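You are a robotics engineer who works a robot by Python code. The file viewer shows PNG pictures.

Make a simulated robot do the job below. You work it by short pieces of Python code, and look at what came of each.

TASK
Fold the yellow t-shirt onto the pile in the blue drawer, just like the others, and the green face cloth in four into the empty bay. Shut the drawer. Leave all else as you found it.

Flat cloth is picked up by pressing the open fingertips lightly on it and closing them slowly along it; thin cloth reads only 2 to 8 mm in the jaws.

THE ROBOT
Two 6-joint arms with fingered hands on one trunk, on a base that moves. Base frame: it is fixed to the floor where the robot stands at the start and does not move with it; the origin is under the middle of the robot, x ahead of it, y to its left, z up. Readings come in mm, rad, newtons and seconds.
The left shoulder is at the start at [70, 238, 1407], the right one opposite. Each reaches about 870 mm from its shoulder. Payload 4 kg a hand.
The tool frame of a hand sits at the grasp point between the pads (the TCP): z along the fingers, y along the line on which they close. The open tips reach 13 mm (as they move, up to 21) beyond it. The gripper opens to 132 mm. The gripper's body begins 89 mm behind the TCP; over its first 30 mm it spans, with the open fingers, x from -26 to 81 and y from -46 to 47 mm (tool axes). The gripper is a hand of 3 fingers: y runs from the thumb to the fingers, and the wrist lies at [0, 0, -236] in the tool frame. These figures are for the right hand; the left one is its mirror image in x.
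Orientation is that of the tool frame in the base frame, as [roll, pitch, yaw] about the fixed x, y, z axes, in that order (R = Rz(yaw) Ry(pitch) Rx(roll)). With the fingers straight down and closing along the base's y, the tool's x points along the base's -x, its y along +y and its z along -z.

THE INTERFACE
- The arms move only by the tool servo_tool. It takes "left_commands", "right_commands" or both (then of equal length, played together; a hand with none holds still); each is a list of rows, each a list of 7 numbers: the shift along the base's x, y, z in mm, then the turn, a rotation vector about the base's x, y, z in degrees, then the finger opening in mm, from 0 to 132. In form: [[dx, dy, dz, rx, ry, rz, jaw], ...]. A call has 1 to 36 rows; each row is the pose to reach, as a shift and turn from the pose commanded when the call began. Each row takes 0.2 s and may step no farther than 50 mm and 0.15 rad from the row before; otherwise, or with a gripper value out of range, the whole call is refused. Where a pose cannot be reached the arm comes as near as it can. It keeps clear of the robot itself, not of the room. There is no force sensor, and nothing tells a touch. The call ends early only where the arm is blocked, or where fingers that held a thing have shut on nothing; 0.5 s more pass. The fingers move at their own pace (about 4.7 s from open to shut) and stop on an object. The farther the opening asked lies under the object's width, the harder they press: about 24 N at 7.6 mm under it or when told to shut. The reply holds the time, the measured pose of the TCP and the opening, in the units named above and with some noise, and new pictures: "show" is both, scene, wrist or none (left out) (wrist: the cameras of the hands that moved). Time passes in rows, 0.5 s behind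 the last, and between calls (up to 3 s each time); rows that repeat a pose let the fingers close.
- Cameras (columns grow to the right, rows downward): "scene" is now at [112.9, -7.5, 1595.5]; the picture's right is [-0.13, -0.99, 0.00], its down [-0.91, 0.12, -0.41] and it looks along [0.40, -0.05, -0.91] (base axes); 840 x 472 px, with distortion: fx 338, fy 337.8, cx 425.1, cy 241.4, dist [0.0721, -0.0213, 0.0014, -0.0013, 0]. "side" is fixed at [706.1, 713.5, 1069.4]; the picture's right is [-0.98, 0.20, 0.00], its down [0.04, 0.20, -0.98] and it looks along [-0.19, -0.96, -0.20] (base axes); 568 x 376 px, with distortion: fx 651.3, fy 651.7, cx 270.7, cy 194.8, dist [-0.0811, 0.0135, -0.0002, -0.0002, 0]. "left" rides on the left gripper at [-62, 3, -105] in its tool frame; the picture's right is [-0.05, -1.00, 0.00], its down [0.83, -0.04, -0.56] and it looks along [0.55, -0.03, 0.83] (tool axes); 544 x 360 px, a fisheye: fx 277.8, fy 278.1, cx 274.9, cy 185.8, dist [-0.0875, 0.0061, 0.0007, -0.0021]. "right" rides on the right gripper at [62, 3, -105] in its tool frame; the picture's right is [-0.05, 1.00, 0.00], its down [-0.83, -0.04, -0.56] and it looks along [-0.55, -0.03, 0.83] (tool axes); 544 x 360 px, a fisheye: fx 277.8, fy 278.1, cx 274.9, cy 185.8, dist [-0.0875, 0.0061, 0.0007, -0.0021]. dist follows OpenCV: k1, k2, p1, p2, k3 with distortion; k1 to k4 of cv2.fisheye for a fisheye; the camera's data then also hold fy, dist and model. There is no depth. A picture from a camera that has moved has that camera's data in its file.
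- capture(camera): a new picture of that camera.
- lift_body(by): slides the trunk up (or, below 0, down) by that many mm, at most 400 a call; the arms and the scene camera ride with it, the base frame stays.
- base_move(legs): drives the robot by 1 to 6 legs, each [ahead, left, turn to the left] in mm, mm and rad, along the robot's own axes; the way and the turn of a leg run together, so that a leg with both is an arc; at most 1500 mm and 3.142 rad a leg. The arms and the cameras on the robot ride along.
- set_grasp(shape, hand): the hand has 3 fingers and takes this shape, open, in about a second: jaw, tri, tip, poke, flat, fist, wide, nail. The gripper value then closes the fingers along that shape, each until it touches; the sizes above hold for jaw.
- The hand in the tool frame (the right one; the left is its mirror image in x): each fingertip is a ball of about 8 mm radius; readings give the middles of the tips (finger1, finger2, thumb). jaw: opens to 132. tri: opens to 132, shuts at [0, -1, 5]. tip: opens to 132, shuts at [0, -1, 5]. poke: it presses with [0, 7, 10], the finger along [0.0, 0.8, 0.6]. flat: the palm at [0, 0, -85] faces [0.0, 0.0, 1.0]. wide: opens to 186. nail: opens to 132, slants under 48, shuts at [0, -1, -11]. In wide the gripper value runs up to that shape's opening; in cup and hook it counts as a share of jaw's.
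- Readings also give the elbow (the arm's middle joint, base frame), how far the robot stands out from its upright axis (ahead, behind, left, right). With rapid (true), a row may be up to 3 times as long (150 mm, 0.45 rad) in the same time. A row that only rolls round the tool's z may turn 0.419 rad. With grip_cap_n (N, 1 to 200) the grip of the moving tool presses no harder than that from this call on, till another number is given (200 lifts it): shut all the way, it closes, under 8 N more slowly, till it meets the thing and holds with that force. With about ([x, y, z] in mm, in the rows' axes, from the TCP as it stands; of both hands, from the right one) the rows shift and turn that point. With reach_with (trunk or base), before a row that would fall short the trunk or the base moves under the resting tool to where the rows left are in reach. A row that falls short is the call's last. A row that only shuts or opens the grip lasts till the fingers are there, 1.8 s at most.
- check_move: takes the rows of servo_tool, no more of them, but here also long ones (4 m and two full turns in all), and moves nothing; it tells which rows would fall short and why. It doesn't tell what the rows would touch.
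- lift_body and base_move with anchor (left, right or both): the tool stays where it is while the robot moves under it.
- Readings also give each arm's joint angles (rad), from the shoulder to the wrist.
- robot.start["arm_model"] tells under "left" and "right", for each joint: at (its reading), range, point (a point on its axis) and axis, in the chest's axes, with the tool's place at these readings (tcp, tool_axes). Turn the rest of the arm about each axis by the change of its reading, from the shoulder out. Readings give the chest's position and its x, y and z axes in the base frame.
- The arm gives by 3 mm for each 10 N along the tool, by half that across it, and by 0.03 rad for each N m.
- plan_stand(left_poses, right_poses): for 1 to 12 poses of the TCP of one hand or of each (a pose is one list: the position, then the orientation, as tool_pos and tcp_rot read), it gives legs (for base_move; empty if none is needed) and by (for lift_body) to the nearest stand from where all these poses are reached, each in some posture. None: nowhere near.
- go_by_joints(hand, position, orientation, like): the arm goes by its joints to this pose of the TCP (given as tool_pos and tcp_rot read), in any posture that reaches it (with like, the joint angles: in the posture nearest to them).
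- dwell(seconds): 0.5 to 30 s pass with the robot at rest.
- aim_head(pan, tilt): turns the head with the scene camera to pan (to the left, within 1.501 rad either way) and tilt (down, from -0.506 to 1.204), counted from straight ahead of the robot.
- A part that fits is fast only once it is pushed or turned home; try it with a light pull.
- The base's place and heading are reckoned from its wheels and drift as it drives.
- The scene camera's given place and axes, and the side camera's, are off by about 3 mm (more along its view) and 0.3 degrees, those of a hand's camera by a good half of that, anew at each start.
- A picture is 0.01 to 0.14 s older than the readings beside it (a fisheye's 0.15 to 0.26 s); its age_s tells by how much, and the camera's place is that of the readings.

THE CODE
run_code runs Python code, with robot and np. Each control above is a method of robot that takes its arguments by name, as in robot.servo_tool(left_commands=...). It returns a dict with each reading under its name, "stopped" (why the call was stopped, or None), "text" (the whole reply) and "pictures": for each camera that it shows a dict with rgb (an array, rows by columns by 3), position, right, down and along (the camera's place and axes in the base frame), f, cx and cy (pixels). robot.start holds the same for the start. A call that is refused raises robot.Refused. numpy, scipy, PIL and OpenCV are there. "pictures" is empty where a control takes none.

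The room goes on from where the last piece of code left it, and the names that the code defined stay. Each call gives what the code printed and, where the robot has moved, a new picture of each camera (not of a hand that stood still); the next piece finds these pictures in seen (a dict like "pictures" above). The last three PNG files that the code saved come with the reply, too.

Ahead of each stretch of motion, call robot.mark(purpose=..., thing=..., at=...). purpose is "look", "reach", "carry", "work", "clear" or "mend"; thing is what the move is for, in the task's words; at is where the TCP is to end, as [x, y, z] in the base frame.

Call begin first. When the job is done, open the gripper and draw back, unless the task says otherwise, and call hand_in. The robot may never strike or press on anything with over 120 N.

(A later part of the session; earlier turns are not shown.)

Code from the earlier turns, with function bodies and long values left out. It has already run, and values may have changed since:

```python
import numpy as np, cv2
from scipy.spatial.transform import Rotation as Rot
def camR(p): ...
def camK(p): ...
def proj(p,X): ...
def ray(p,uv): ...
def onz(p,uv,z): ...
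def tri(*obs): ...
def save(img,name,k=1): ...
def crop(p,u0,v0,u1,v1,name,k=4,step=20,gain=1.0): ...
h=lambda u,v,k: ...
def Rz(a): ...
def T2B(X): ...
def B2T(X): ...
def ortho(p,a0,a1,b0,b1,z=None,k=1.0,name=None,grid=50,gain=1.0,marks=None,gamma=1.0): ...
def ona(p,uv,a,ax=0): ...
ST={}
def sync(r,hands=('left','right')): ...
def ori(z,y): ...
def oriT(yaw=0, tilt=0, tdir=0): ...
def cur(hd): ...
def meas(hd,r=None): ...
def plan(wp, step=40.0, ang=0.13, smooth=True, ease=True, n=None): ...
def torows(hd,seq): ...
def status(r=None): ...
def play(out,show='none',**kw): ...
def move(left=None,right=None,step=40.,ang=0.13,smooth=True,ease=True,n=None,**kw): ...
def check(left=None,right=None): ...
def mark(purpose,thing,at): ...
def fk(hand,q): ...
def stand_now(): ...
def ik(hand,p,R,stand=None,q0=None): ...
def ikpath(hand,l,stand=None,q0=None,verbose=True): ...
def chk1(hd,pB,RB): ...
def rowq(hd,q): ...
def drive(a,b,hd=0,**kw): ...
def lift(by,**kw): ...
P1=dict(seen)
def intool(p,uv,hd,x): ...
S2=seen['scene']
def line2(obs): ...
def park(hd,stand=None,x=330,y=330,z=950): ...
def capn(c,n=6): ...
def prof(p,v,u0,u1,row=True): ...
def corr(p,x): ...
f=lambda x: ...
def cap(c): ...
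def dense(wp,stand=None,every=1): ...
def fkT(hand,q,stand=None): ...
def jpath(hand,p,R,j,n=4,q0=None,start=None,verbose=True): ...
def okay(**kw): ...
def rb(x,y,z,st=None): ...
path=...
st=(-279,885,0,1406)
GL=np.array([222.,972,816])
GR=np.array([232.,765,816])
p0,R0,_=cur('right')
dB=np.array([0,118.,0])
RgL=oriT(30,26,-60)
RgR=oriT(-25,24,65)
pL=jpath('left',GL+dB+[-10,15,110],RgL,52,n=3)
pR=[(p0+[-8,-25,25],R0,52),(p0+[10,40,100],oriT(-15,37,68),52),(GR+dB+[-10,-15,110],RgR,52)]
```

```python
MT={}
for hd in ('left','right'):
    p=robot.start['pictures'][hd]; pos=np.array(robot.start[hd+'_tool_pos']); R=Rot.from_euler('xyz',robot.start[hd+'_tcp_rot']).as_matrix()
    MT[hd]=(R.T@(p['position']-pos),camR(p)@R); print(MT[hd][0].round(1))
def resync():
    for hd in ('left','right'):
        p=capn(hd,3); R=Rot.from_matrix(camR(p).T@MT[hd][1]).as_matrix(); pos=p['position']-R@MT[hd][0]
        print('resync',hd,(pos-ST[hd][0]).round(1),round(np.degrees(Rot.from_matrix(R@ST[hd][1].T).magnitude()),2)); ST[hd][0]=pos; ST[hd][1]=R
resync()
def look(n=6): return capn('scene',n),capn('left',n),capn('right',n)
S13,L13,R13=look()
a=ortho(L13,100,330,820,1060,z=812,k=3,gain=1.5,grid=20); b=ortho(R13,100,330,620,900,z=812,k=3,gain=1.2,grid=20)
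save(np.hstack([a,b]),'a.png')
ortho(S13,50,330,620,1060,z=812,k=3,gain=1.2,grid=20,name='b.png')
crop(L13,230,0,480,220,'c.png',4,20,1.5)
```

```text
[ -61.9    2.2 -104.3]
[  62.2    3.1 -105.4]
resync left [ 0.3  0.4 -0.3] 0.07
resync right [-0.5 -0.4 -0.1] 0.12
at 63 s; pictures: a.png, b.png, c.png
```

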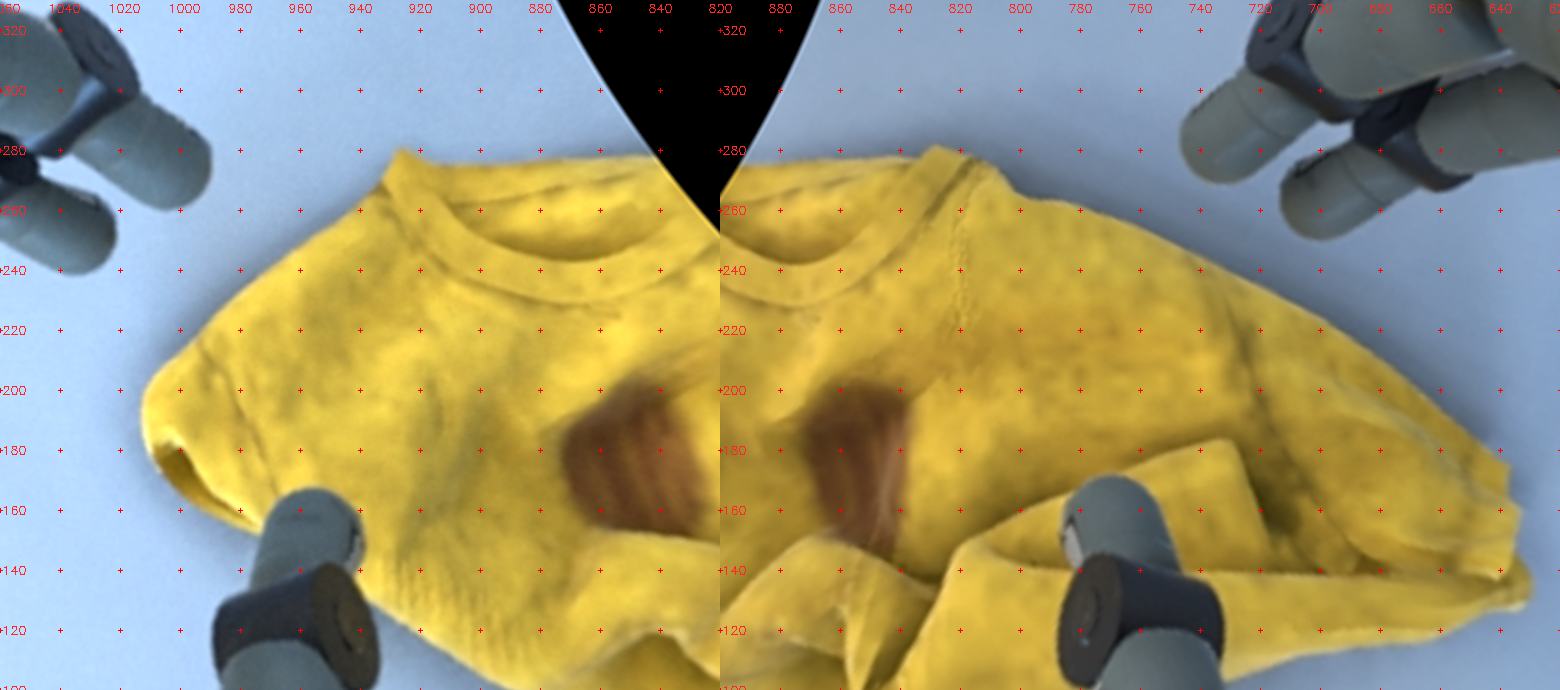

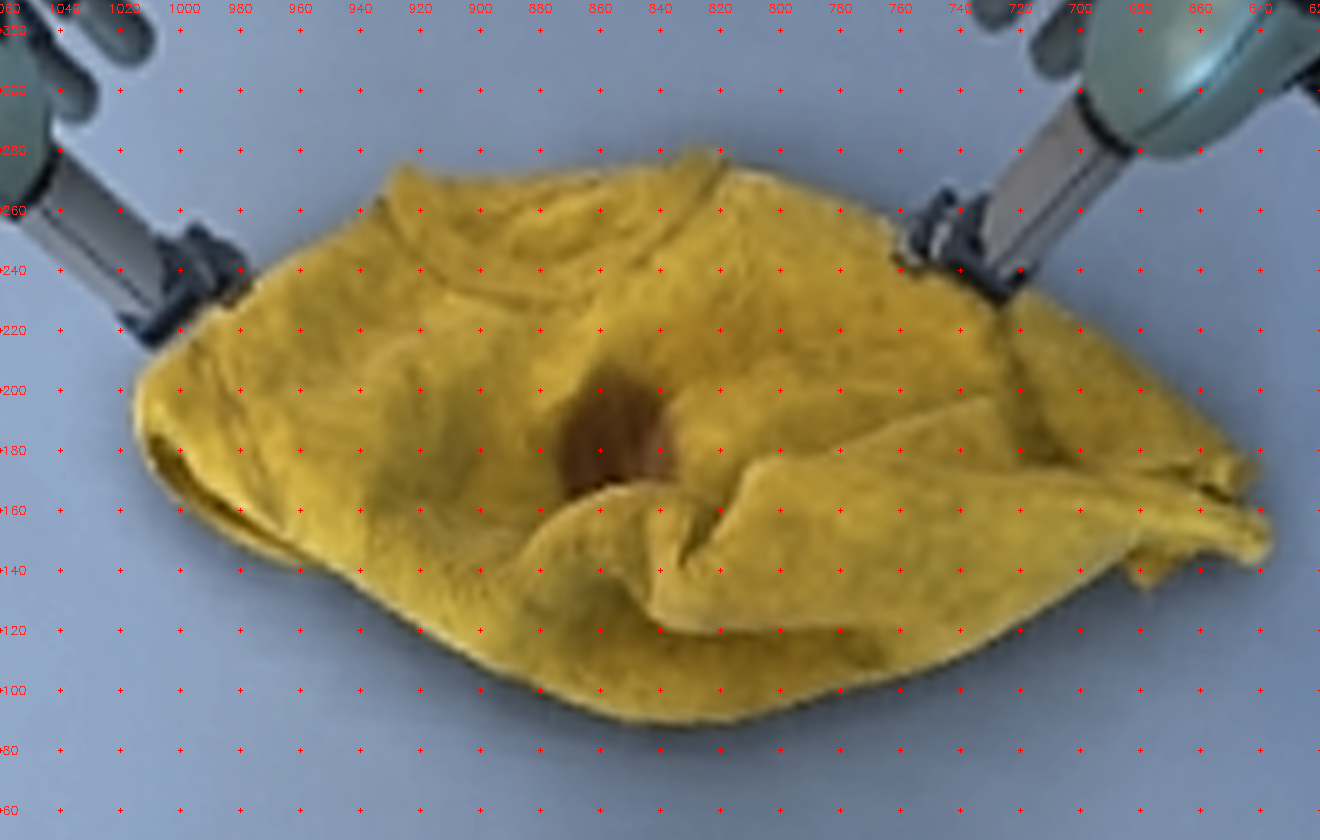

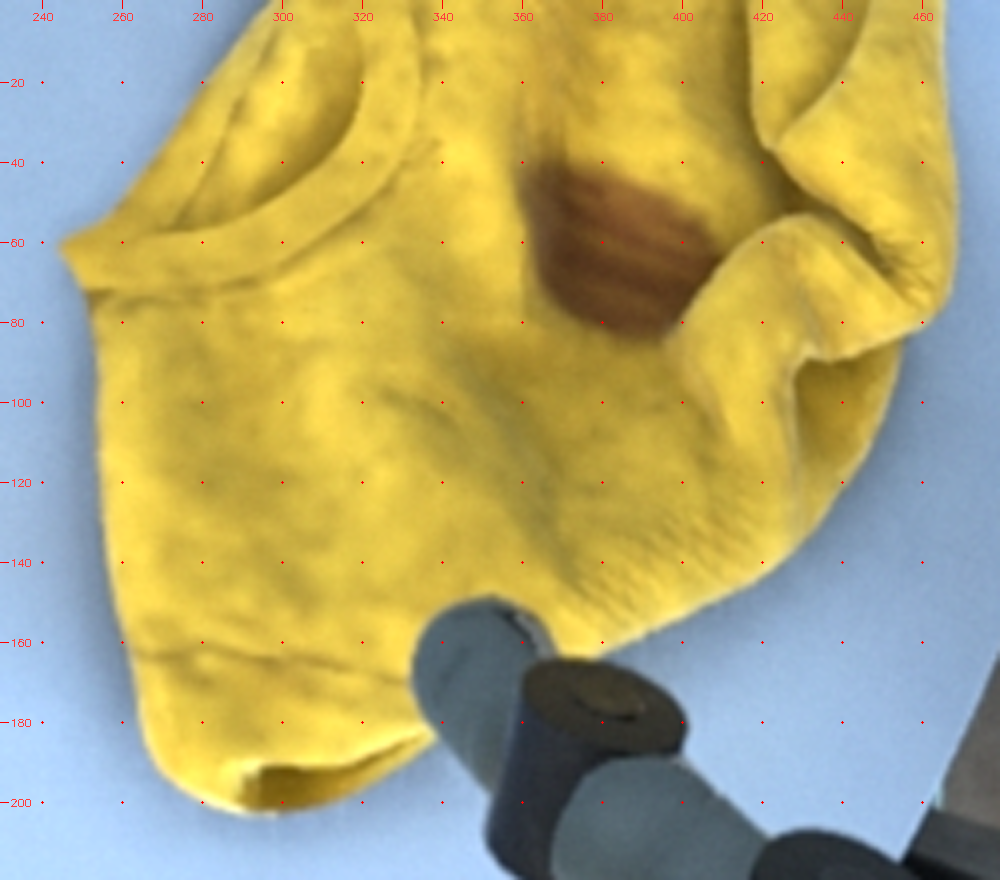

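```python
def trio(z,*obs):
    X,e=tri(*[(p,proj(p,T2B([ab[0],ab[1],z]))[0]) for p,ab in obs]); return B2T(X).round(1),e
print(B2T(L13['position']),B2T(R13['position']),B2T(S13['position']))
print('collar L',trio(812,(L13,(279,926)),(S13,(274,925))))
print('collar R',trio(812,(R13,(281,828)),(S13,(282,827))))
print('seam L',trio(812,(L13,(216,994)),(S13,(217,996))))
print('sleeve fold',trio(812,(L13,(182,1004)),(S13,(186,1009))))
print('bean top',trio(812,(L13,(205,847)),(R13,(204,852))))
print('collar front',trio(812,(L13,(243,869)),(R13,(242,877))))
print('hem corner',trio(812,(R13,(183,731)),(S13,(197,729))))
crop(R13,90,0,340,320,'a.png',3.5,20,1.2)
```

```text
[ 219.67153958  981.1437941  1046.2       ] [ 231.11264234  761.15538266 1047.4       ] [-166.71191289  868.30282315 1593.98404132]
collar L (array([280.4, 924.8, 802.6]), [1.3, 1.3])
collar R (array([280.6, 827.2, 814.3]), [0.2, 0.2])
seam L (array([215.9, 994.7, 814.6]), [0.9, 0.9])
sleeve fold (array([ 182.9, 1005.5,  819.3]), [2.2, 2.2])
bean top (array([205. , 850. , 817.3]), [0.3, 0.3])
collar front (array([241.9, 873. , 820.3]), [0.3, 0.3])
hem corner (array([187.3, 733.2, 832.7]), [0.5, 0.5])
at 63 s; pictures: a.png
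```

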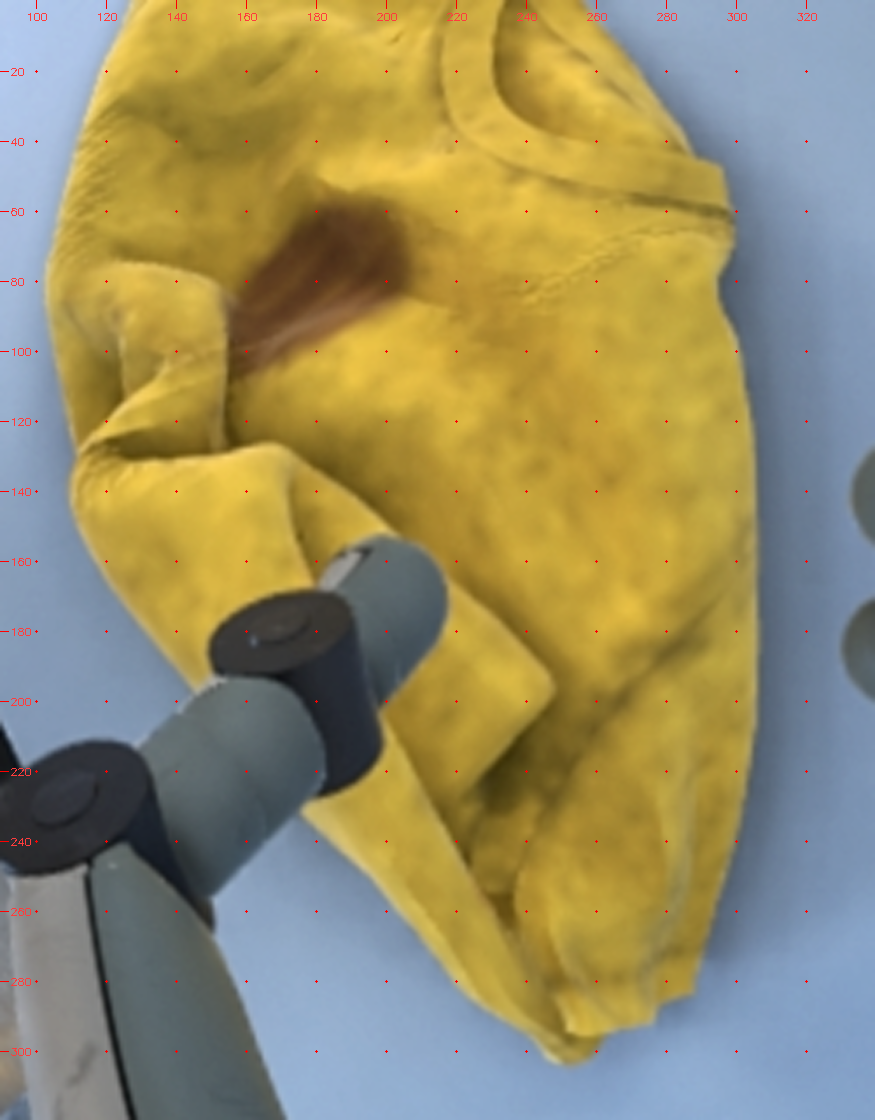

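```python
RgL=oriT(33,27,-59); RgR=oriT(-23,25,66)
GL=np.array([226.,966,819.5]); GR=np.array([241.,770,818.5])
pL=[(GL+[0,4,45],RgL,44),(GL,RgL,44)]; pR=[(GR+[0,-4,45],RgR,44),(GR,RgR,44)]
if okay(left=pL,right=pR):
    move(left=pL,right=pR,step=[30,16])
    A=np.hstack([cap('left')['rgb'],cap('right')['rgb']])
    r=move(left=[(None,None,0)],right=[(None,None,0)],n=1); status(); print(r['left_fingertips'],r['right_fingertips'])
    save(np.clip(1.25*np.vstack([A,np.hstack([cap('left')['rgb'],cap('right')['rgb']])]),0,255),'a.png',1.5)
```

```text
4 rows: every row is in reach
left [225.4 966.  819.9] cmd [226.  966.  819.5] z [ 0.24 -0.39 -0.89] y [ 0.84  0.54 -0.01] jaw 0.0 q [0.126, -0.133, 0.0, 1.335, 0.288, -1.22, 0.504] elbow [-143. 1070. 1095.]
right [242.  770.3 820.1] cmd [241.  770.  818.5] z [ 0.17  0.38 -0.91] y [ 0.92 -0.39  0.01] jaw 0.0 q [0.225, -0.089, 0.0, 1.229, 0.318, -1.279, 0.351] elbow [-110.  666. 1102.]
t 67.8 robot [-283.  873.] 0.5 chest z 1406.4 stopped None
[[-11.9, 0.4, 4.4], [11.6, 4.1, 4.9], [0.2, -9.2, 3.7]] [[12.2, 3.0, 6.2], [-12.0, 5.8, 4.8], [-0.1, -8.4, 4.8]]
at 68 s; pictures: scene, right, left, side, a.png
```

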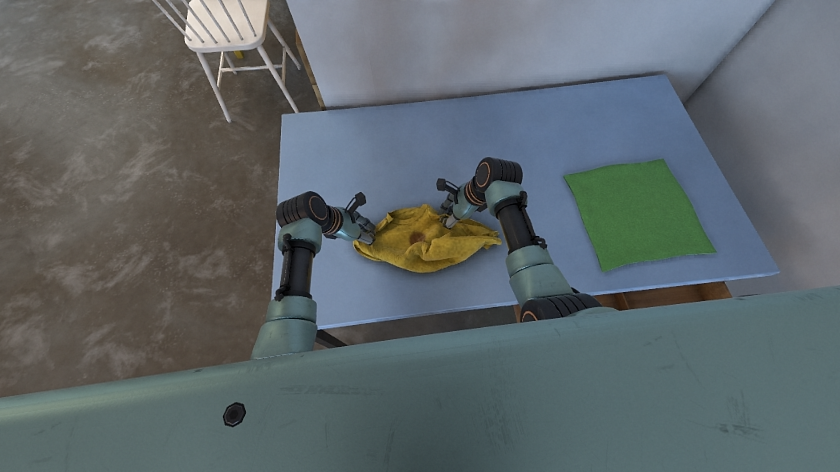

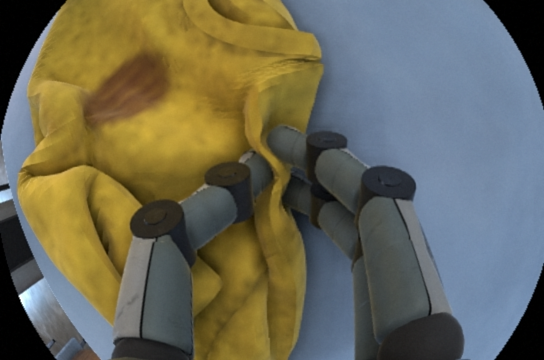

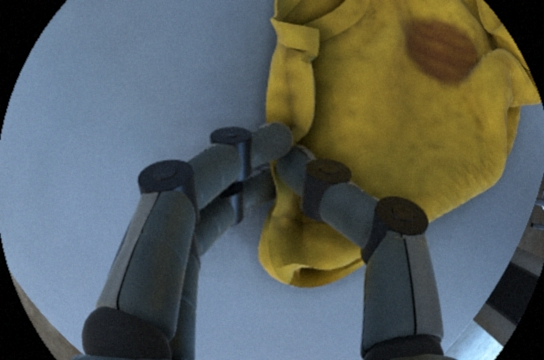

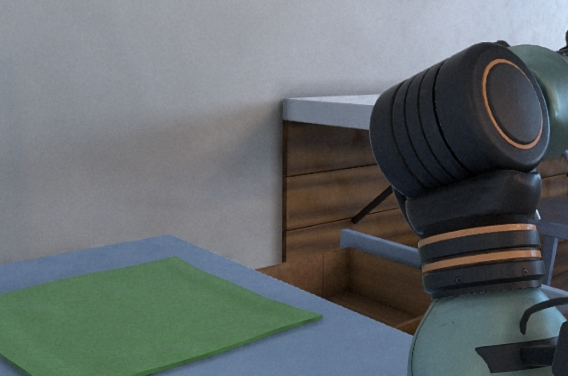

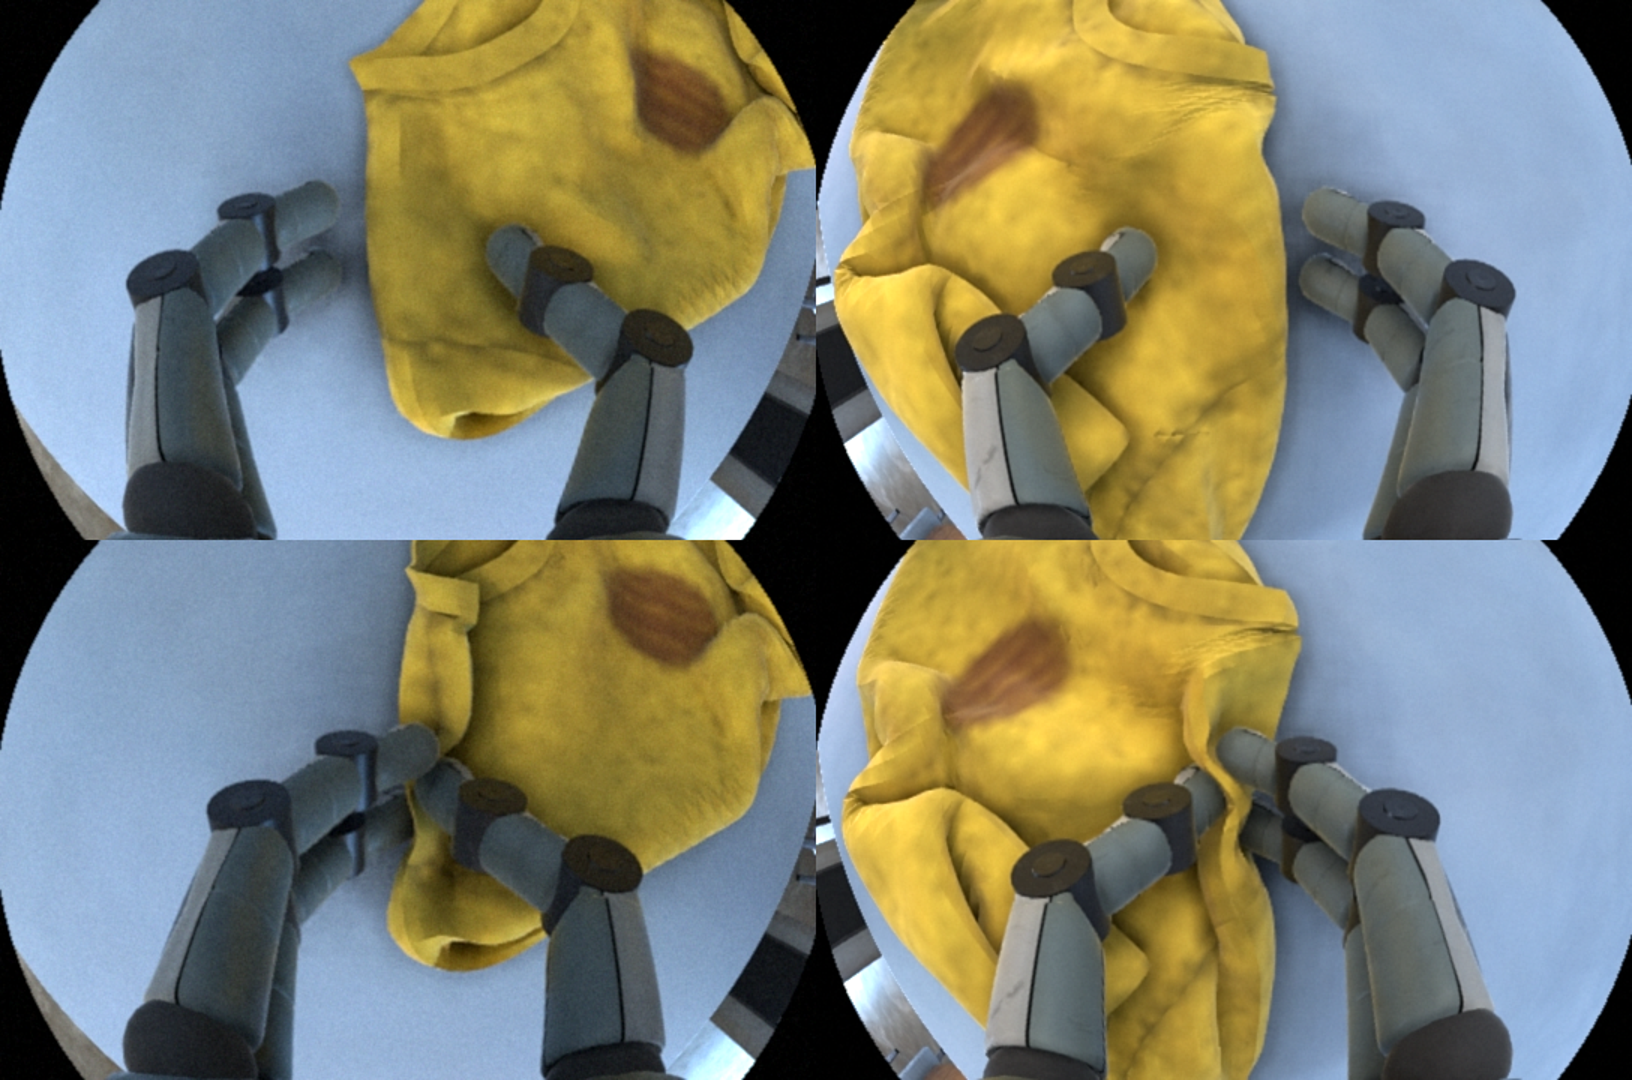

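```python
pL=[([228,970,900],oriT(22,32,-55),0),([240,972,1080],oriT(10,45,-45),0),([260,972,1270],oriT(0,60,-38),0)]
pR=[([236,773,900],oriT(-18,31,58),0),([240,776,1080],oriT(-10,45,45),0),([260,776,1270],oriT(0,60,38),0)]
_=ikpath('left',pL); _=ikpath('right',pR)
if okay(left=pL,right=pR):
    mark('work','yellow t-shirt',[260,874,1270])
    r=move(left=pL,right=pR,step=[20,32,35]); status(); print(r['left_fingertips'],r['right_fingertips'])
```

```text
l [228 970 900] q [ 0.07 -0.13  1.62  0.33 -1.38  0.35] err 0.0 elbow [-161. 1072. 1092.] wrist [ 156. 1073. 1100.]
l [ 240  972 1080] q [ 0.09 -0.13  2.09  0.41 -1.59  0.28] err 0.0 elbow [-155. 1071. 1093.] wrist [ 122. 1090. 1247.]
l [ 260  972 1270] q [ 0.37 -0.13  2.31  0.47 -1.76  0.3 ] err 0.0 elbow [ -70. 1073. 1121.] wrist [  99. 1098. 1388.]
r [236 773 900] q [ 0.11 -0.09  1.59  0.37 -1.4   0.31] err 0.0 elbow [-145.  665. 1093.] wrist [ 171.  670. 1103.]
r [ 240  776 1080] q [ 0.08 -0.1   2.1   0.43 -1.59  0.3 ] err 0.0 elbow [-154.  668. 1091.] wrist [ 122.  658. 1247.]
r [ 260  776 1270] q [ 0.36 -0.08  2.32  0.49 -1.74  0.34] err 0.0 elbow [ -68.  664. 1119.] wrist [  99.  650. 1388.]
13 rows: every row is in reach
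left [ 259.5  972.4 1270.1] cmd [ 260.  972. 1270.] z [ 0.68 -0.53 -0.5 ] y [0.69 0.24 0.68] jaw 0.0 q [0.365, -0.124, 0.0, 2.323, 0.471, -1.761, 0.309] elbow [ -71. 1073. 1120.]
right [ 260.8  776.4 1270.1] cmd [ 260.  776. 1270.] z [ 0.68  0.53 -0.5 ] y [ 0.69 -0.24  0.68] jaw 0.0 q [0.365, -0.094, 0.0, 2.328, 0.485, -1.756, 0.333] elbow [ -68.  668. 1119.]
t 71.8 robot [-283.  873.] 0.5 chest z 1406.4 stopped None
[[-11.9, 0.4, 4.4], [11.6, 4.1, 4.9], [0.2, -9.2, 3.7]] [[12.6, 4.3, 6.0], [-12.0, 5.8, 4.8], [-0.1, -8.4, 4.8]]
at 72 s; pictures: scene, right, left, side
```

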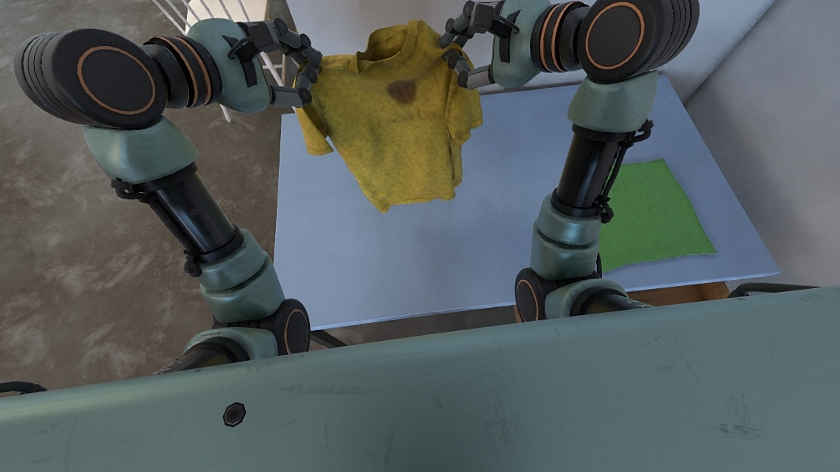

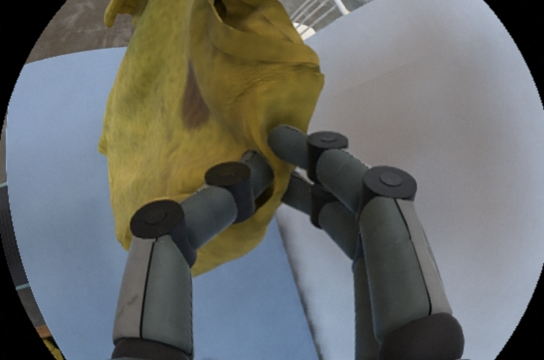

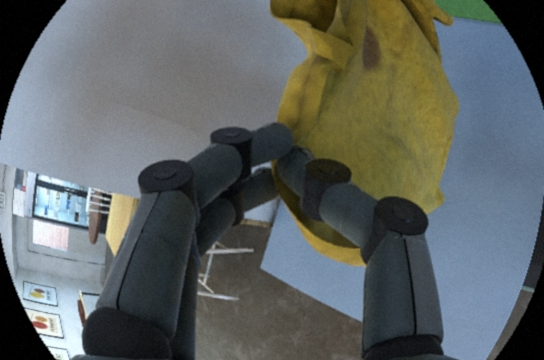

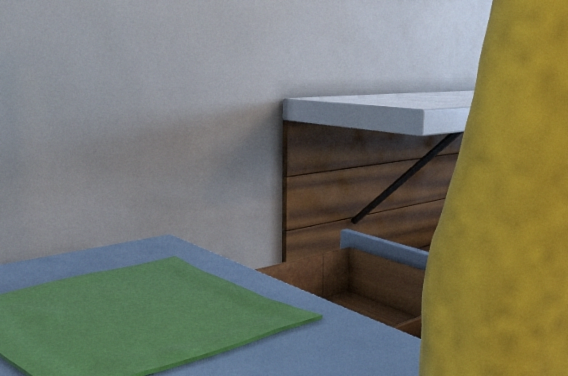

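```python
S14,L14,R14=look()
crop(S14,280,0,500,230,'a.png',5,10,1.3)
save(np.clip(1.4*np.hstack([L14['rgb'],R14['rgb']]),0,255),'b.png',1.7)
D14=capn('side',3)
```

```text
at 74 s; pictures: a.png, b.png
```

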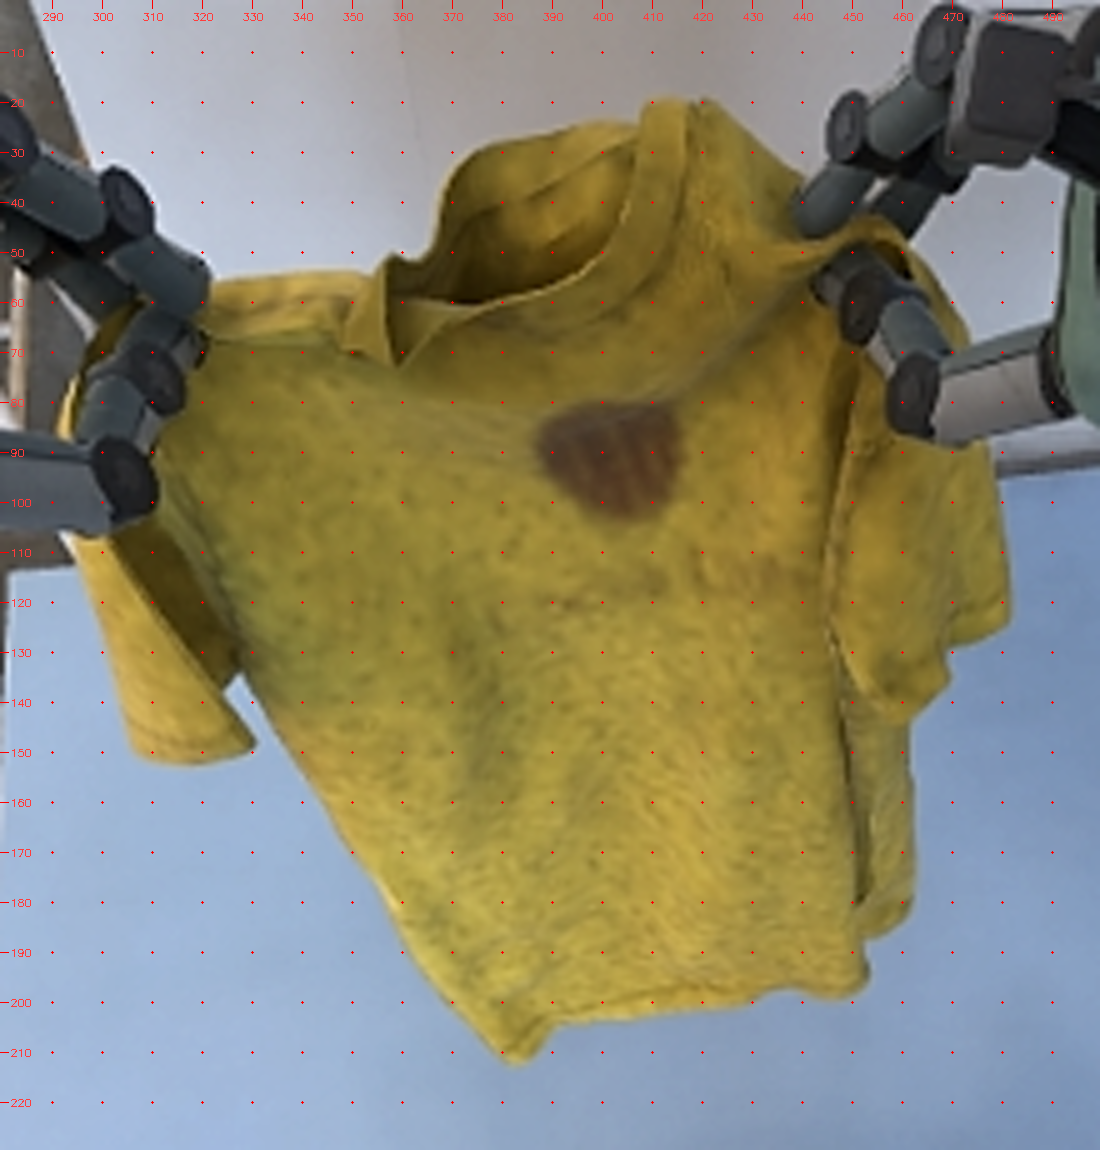

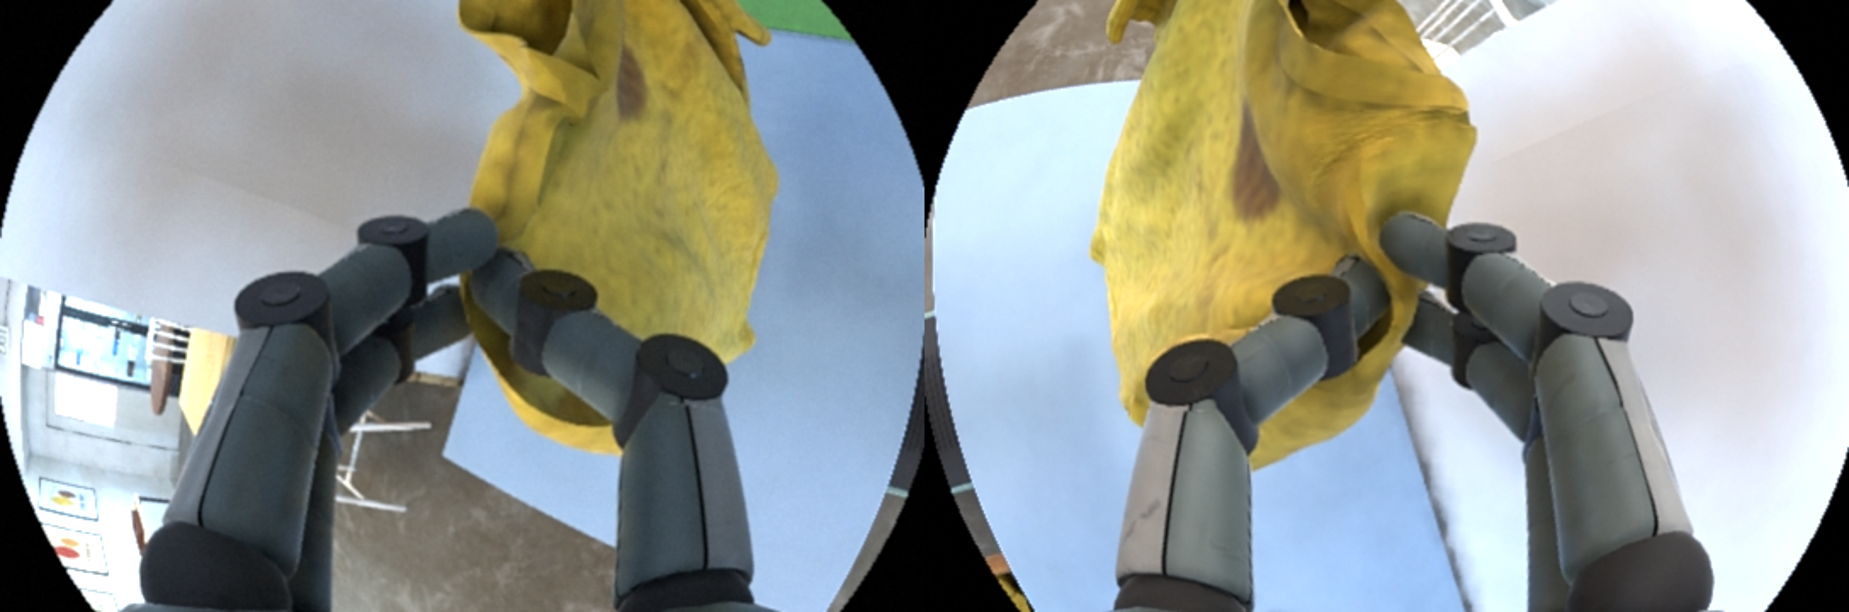

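```python
for n,o in dict(hemL=((S14,(383,212)),(R14,(103,148))),hemR=((S14,(451,197)),(R14,(124,247))),hemL2=((S14,(383,212)),(L14,(443,198))),hemR2=((S14,(451,197)),(L14,(457,105)))).items():
    X,e=tri(*o); print(n,B2T(X).round(1),e)
crop(S2,140,200,300,320,'a.png',6,20,1.6)
crop(P1['right'],400,40,544,200,'b.png',6,20,1.8)
crop(P1['left'],20,0,220,70,'c.png',6,20,2)
```

```text
hemL [254.8 926.5 853.2] [1.9, 1.9]
hemR [246.3 751.  899.2] [6.5, 6.5]
hemL2 [239.1 919.7 882. ] [3.3, 3.3]
hemR2 [233.6 761.3 923.7] [0.2, 0.2]
at 74 s; pictures: a.png, b.png, c.png
```

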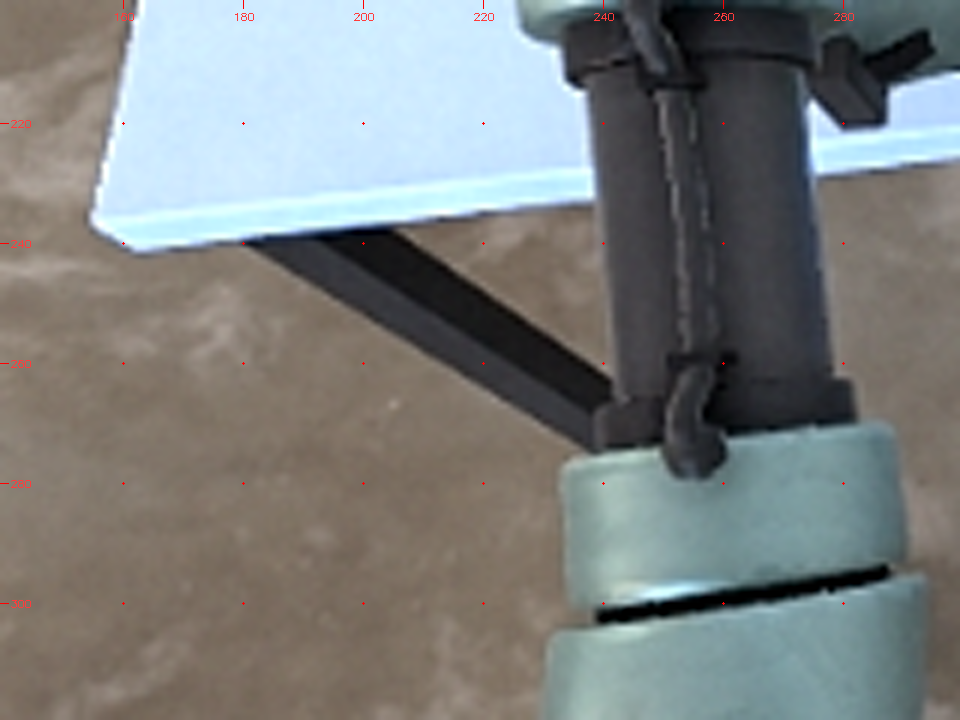

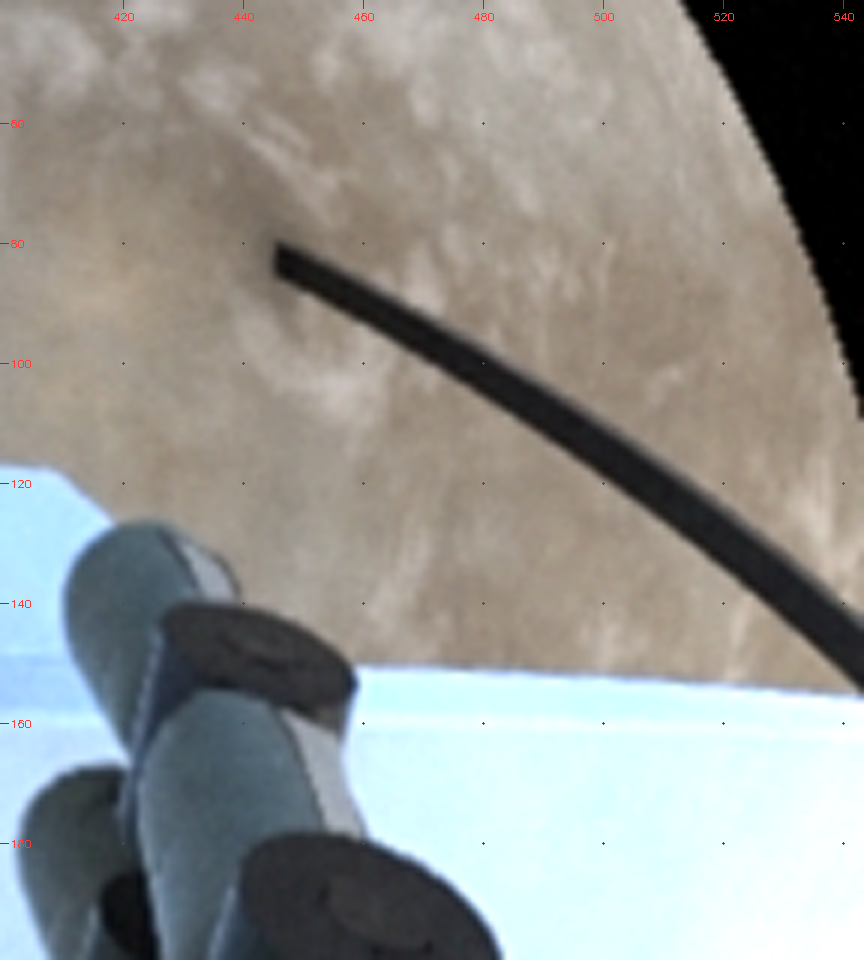

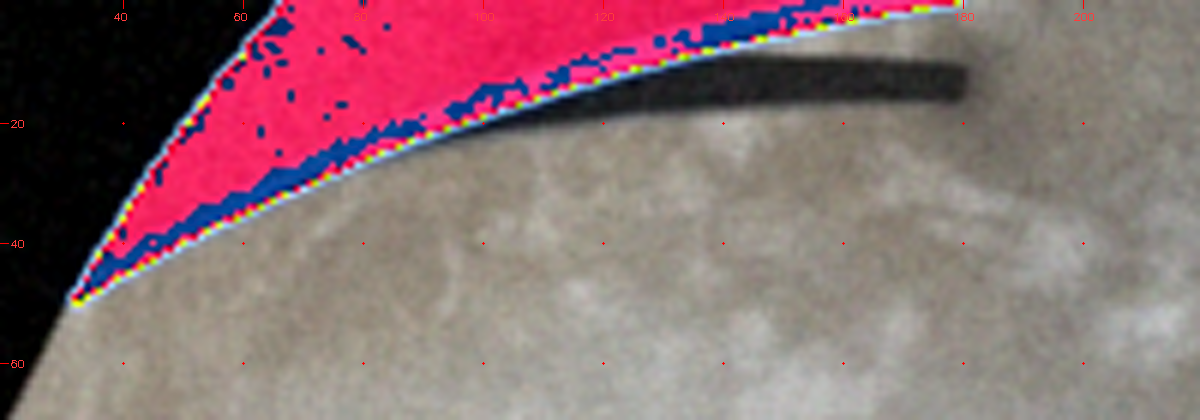

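```python
pL=[([420,975,1255],oriT(0,68,-32),0),([545,977,1228],oriT(0,72,-26),0),([490,977,1168],oriT(0,68,-29),0),([305,977,985],oriT(0,60,-34),0),([160,977,858],oriT(0,55,-36),0),([105,977,828],oriT(0,54,-36),0)]
pR=[([425,773,1240],oriT(0,68,32),0),([548,771,1202],oriT(0,72,26),0),([500,771,1148],oriT(0,68,29),0),([322,771,975],oriT(0,60,34),0),([182,771,856],oriT(0,55,36),0),([128,771,828],oriT(0,54,36),0)]
_=ikpath('left',pL); _=ikpath('right',pR)
if okay(left=pL,right=pR):
    mark('work','yellow t-shirt',[115,874,828])
    r=move(left=pL,right=pR,step=[38,32,30,34,32,24]); status()
    S15,L15,R15=look()
    ortho(S15,-30,660,520,1220,z=808,k=1.6,name='a.png',gain=1.15)
```

```text
l [ 420  975 1255] q [ 0.56 -0.09  1.76  0.47 -1.25  0.11] err 0.0 elbow [ -18. 1087. 1152.] wrist [ 234. 1091. 1344.]
l [ 545  977 1228] q [ 0.81 -0.09  1.14  0.5  -0.82 -0.1 ] err 0.0 elbow [  40. 1087. 1209.] wrist [ 343. 1076. 1301.]
l [ 490  977 1168] q [ 0.61 -0.08  1.35  0.52 -0.92 -0.08] err 0.0 elbow [  -4. 1089. 1163.] wrist [ 298. 1083. 1257.]
l [305 977 985] q [ 0.   -0.08  1.71  0.62 -0.89 -0.23] err 0.0 elbow [-181. 1088. 1088.] wrist [ 135. 1091. 1103.]
l [160 977 858] q [-0.36 -0.07  1.69  0.81 -0.69 -0.54] err 0.0 elbow [-296. 1088. 1097.] wrist [   3. 1091.  994.]
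l [105 977 828] q [-0.48 -0.08  1.68  0.93 -0.62 -0.69] err 0.0 elbow [-333. 1087. 1109.] wrist [ -50. 1089.  967.]
r [ 425  773 1240] q [ 0.53 -0.05  1.74  0.5  -1.21  0.11] err 0.0 elbow [ -20.  656. 1147.] wrist [ 239.  657. 1329.]
r [ 548  771 1202] q [ 0.78 -0.06  1.11  0.54 -0.76 -0.13] err 0.0 elbow [  38.  659. 1202.] wrist [ 346.  672. 1275.]
r [ 500  771 1148] q [ 0.61 -0.05  1.28  0.56 -0.85 -0.11] err 0.0 elbow [   0.  656. 1163.] wrist [ 308.  665. 1237.]
r [322 771 975] q [ 0.04 -0.05  1.63  0.65 -0.85 -0.23] err 0.0 elbow [-165.  653. 1089.] wrist [ 152.  657. 1093.]
r [182 771 856] q [-0.3  -0.06  1.64  0.81 -0.68 -0.5 ] err 0.0 elbow [-275.  654. 1092.] wrist [ 25. 657. 992.]
r [128 771 828] q [-0.42 -0.06  1.64  0.91 -0.61 -0.64] err 0.0 elbow [-313.  656. 1103.] wrist [-27. 659. 967.]
24 rows: every row is in reach
left [104.1 977.7 828.7] cmd [105. 977. 828.] z [ 0.66 -0.47 -0.59] y [0.73 0.2  0.65] jaw 0.0 q [-0.485, -0.073, 0.0, 1.686, 0.929, -0.614, -0.688] elbow [-335. 1088. 1110.]
right [128.3 771.4 828.2] cmd [128. 771. 828.] z [ 0.65  0.47 -0.59] y [ 0.73 -0.19  0.65] jaw 0.0 q [-0.424, -0.068, 0.0, 1.649, 0.888, -0.618, -0.634] elbow [-314.  658. 1103.]
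t 80.0 robot [-283.  873.] 0.5 chest z 1406.4 stopped None
at 80 s; pictures: scene, right, left, side, a.png
```

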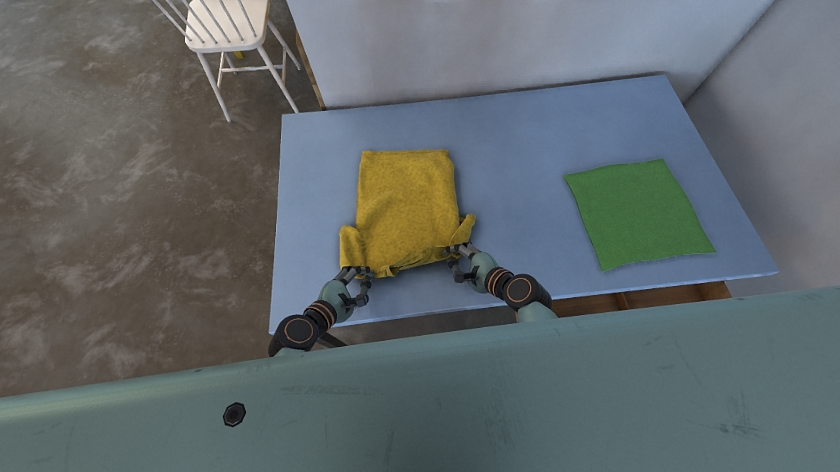

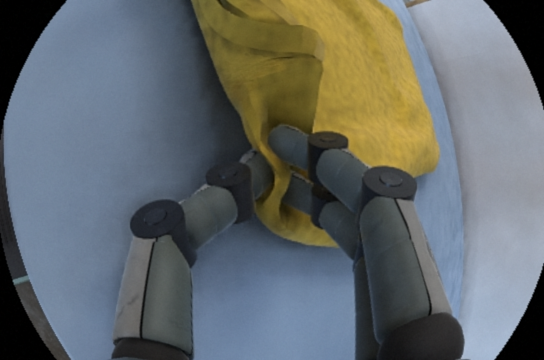

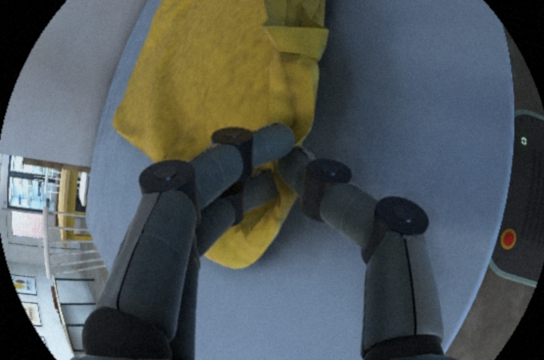

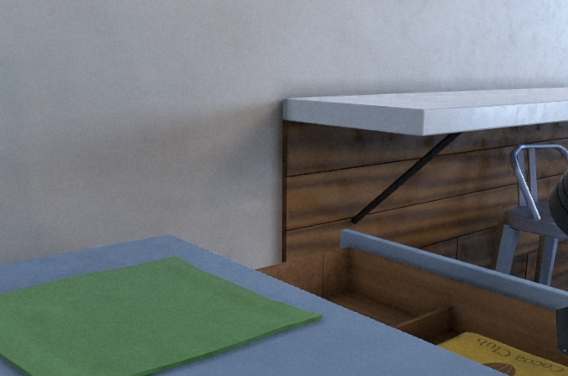

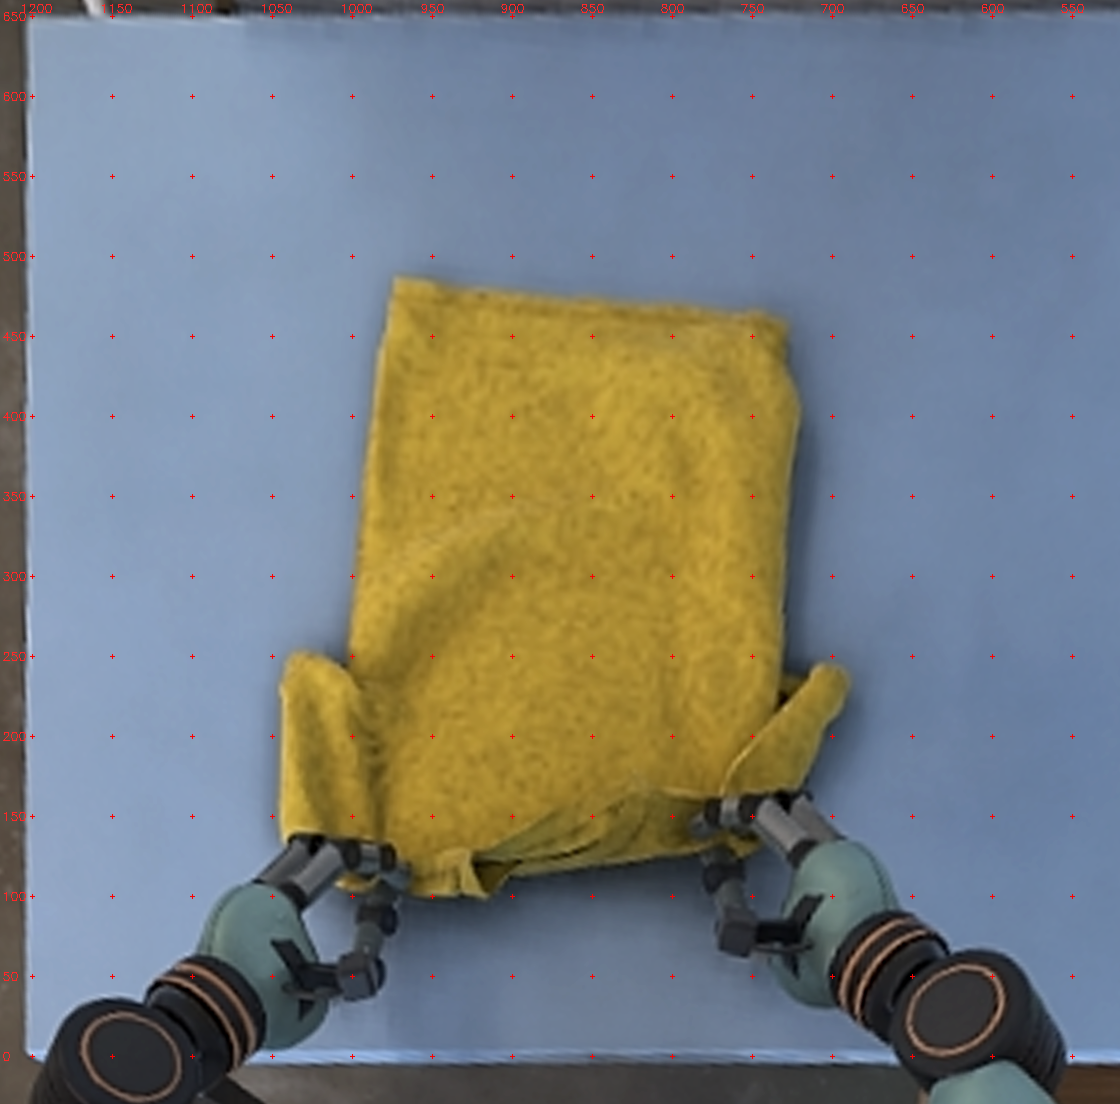

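```python
(pl,Rl,_),(pr,Rr_,_)=cur('left'),cur('right')
pL=[(pl+[-40,22,22],Rl,30),(pl+[-20,45,100],oriT(0,35,-45),44),([175,1030,950],oriT(0,22,-70),44)]
pR=[(pr+[-45,-22,22],Rr_,30),(pr+[-30,-50,100],oriT(0,35,45),44),([185,715,950],oriT(0,22,70),44)]
if okay(left=pL,right=pR):
    mark('clear','yellow t-shirt',[180,874,950])
    move(left=[(None,None,24)],right=[(None,None,24)],n=1)
    move(left=pL,right=pR,step=[20,35,35]); status()
    S16,L16,R16=look()
    ortho(S16,30,540,620,1120,z=808,k=2.2,name='a.png',gain=1.15)
    a=ortho(L16,40,520,820,1120,z=808,k=2.3,gain=1.5); b=ortho(R16,40,520,620,920,z=808,k=2.3,gain=1.2)
    save(np.hstack([a,b]),'b.png')
```

```text
8 rows: every row is in reach
left [ 174.9 1030.   950.3] cmd [ 175. 1030.  950.] z [ 0.13 -0.35 -0.93] y [0.99 0.03 0.13] jaw 44.4 q [0.054, -0.003, 0.0, 1.873, 0.367, -1.772, 0.099] elbow [-165. 1112. 1088.]
right [184.8 715.6 950.8] cmd [185. 715. 950.] z [ 0.13  0.35 -0.93] y [ 0.99 -0.03  0.13] jaw 44.7 q [0.082, 0.024, 0.0, 1.845, 0.393, -1.77, 0.115] elbow [-154.  629. 1090.]
t 84.5 robot [-283.  873.] 0.5 chest z 1406.4 stopped None
at 84 s; pictures: scene, right, left, side, a.png, b.png
```

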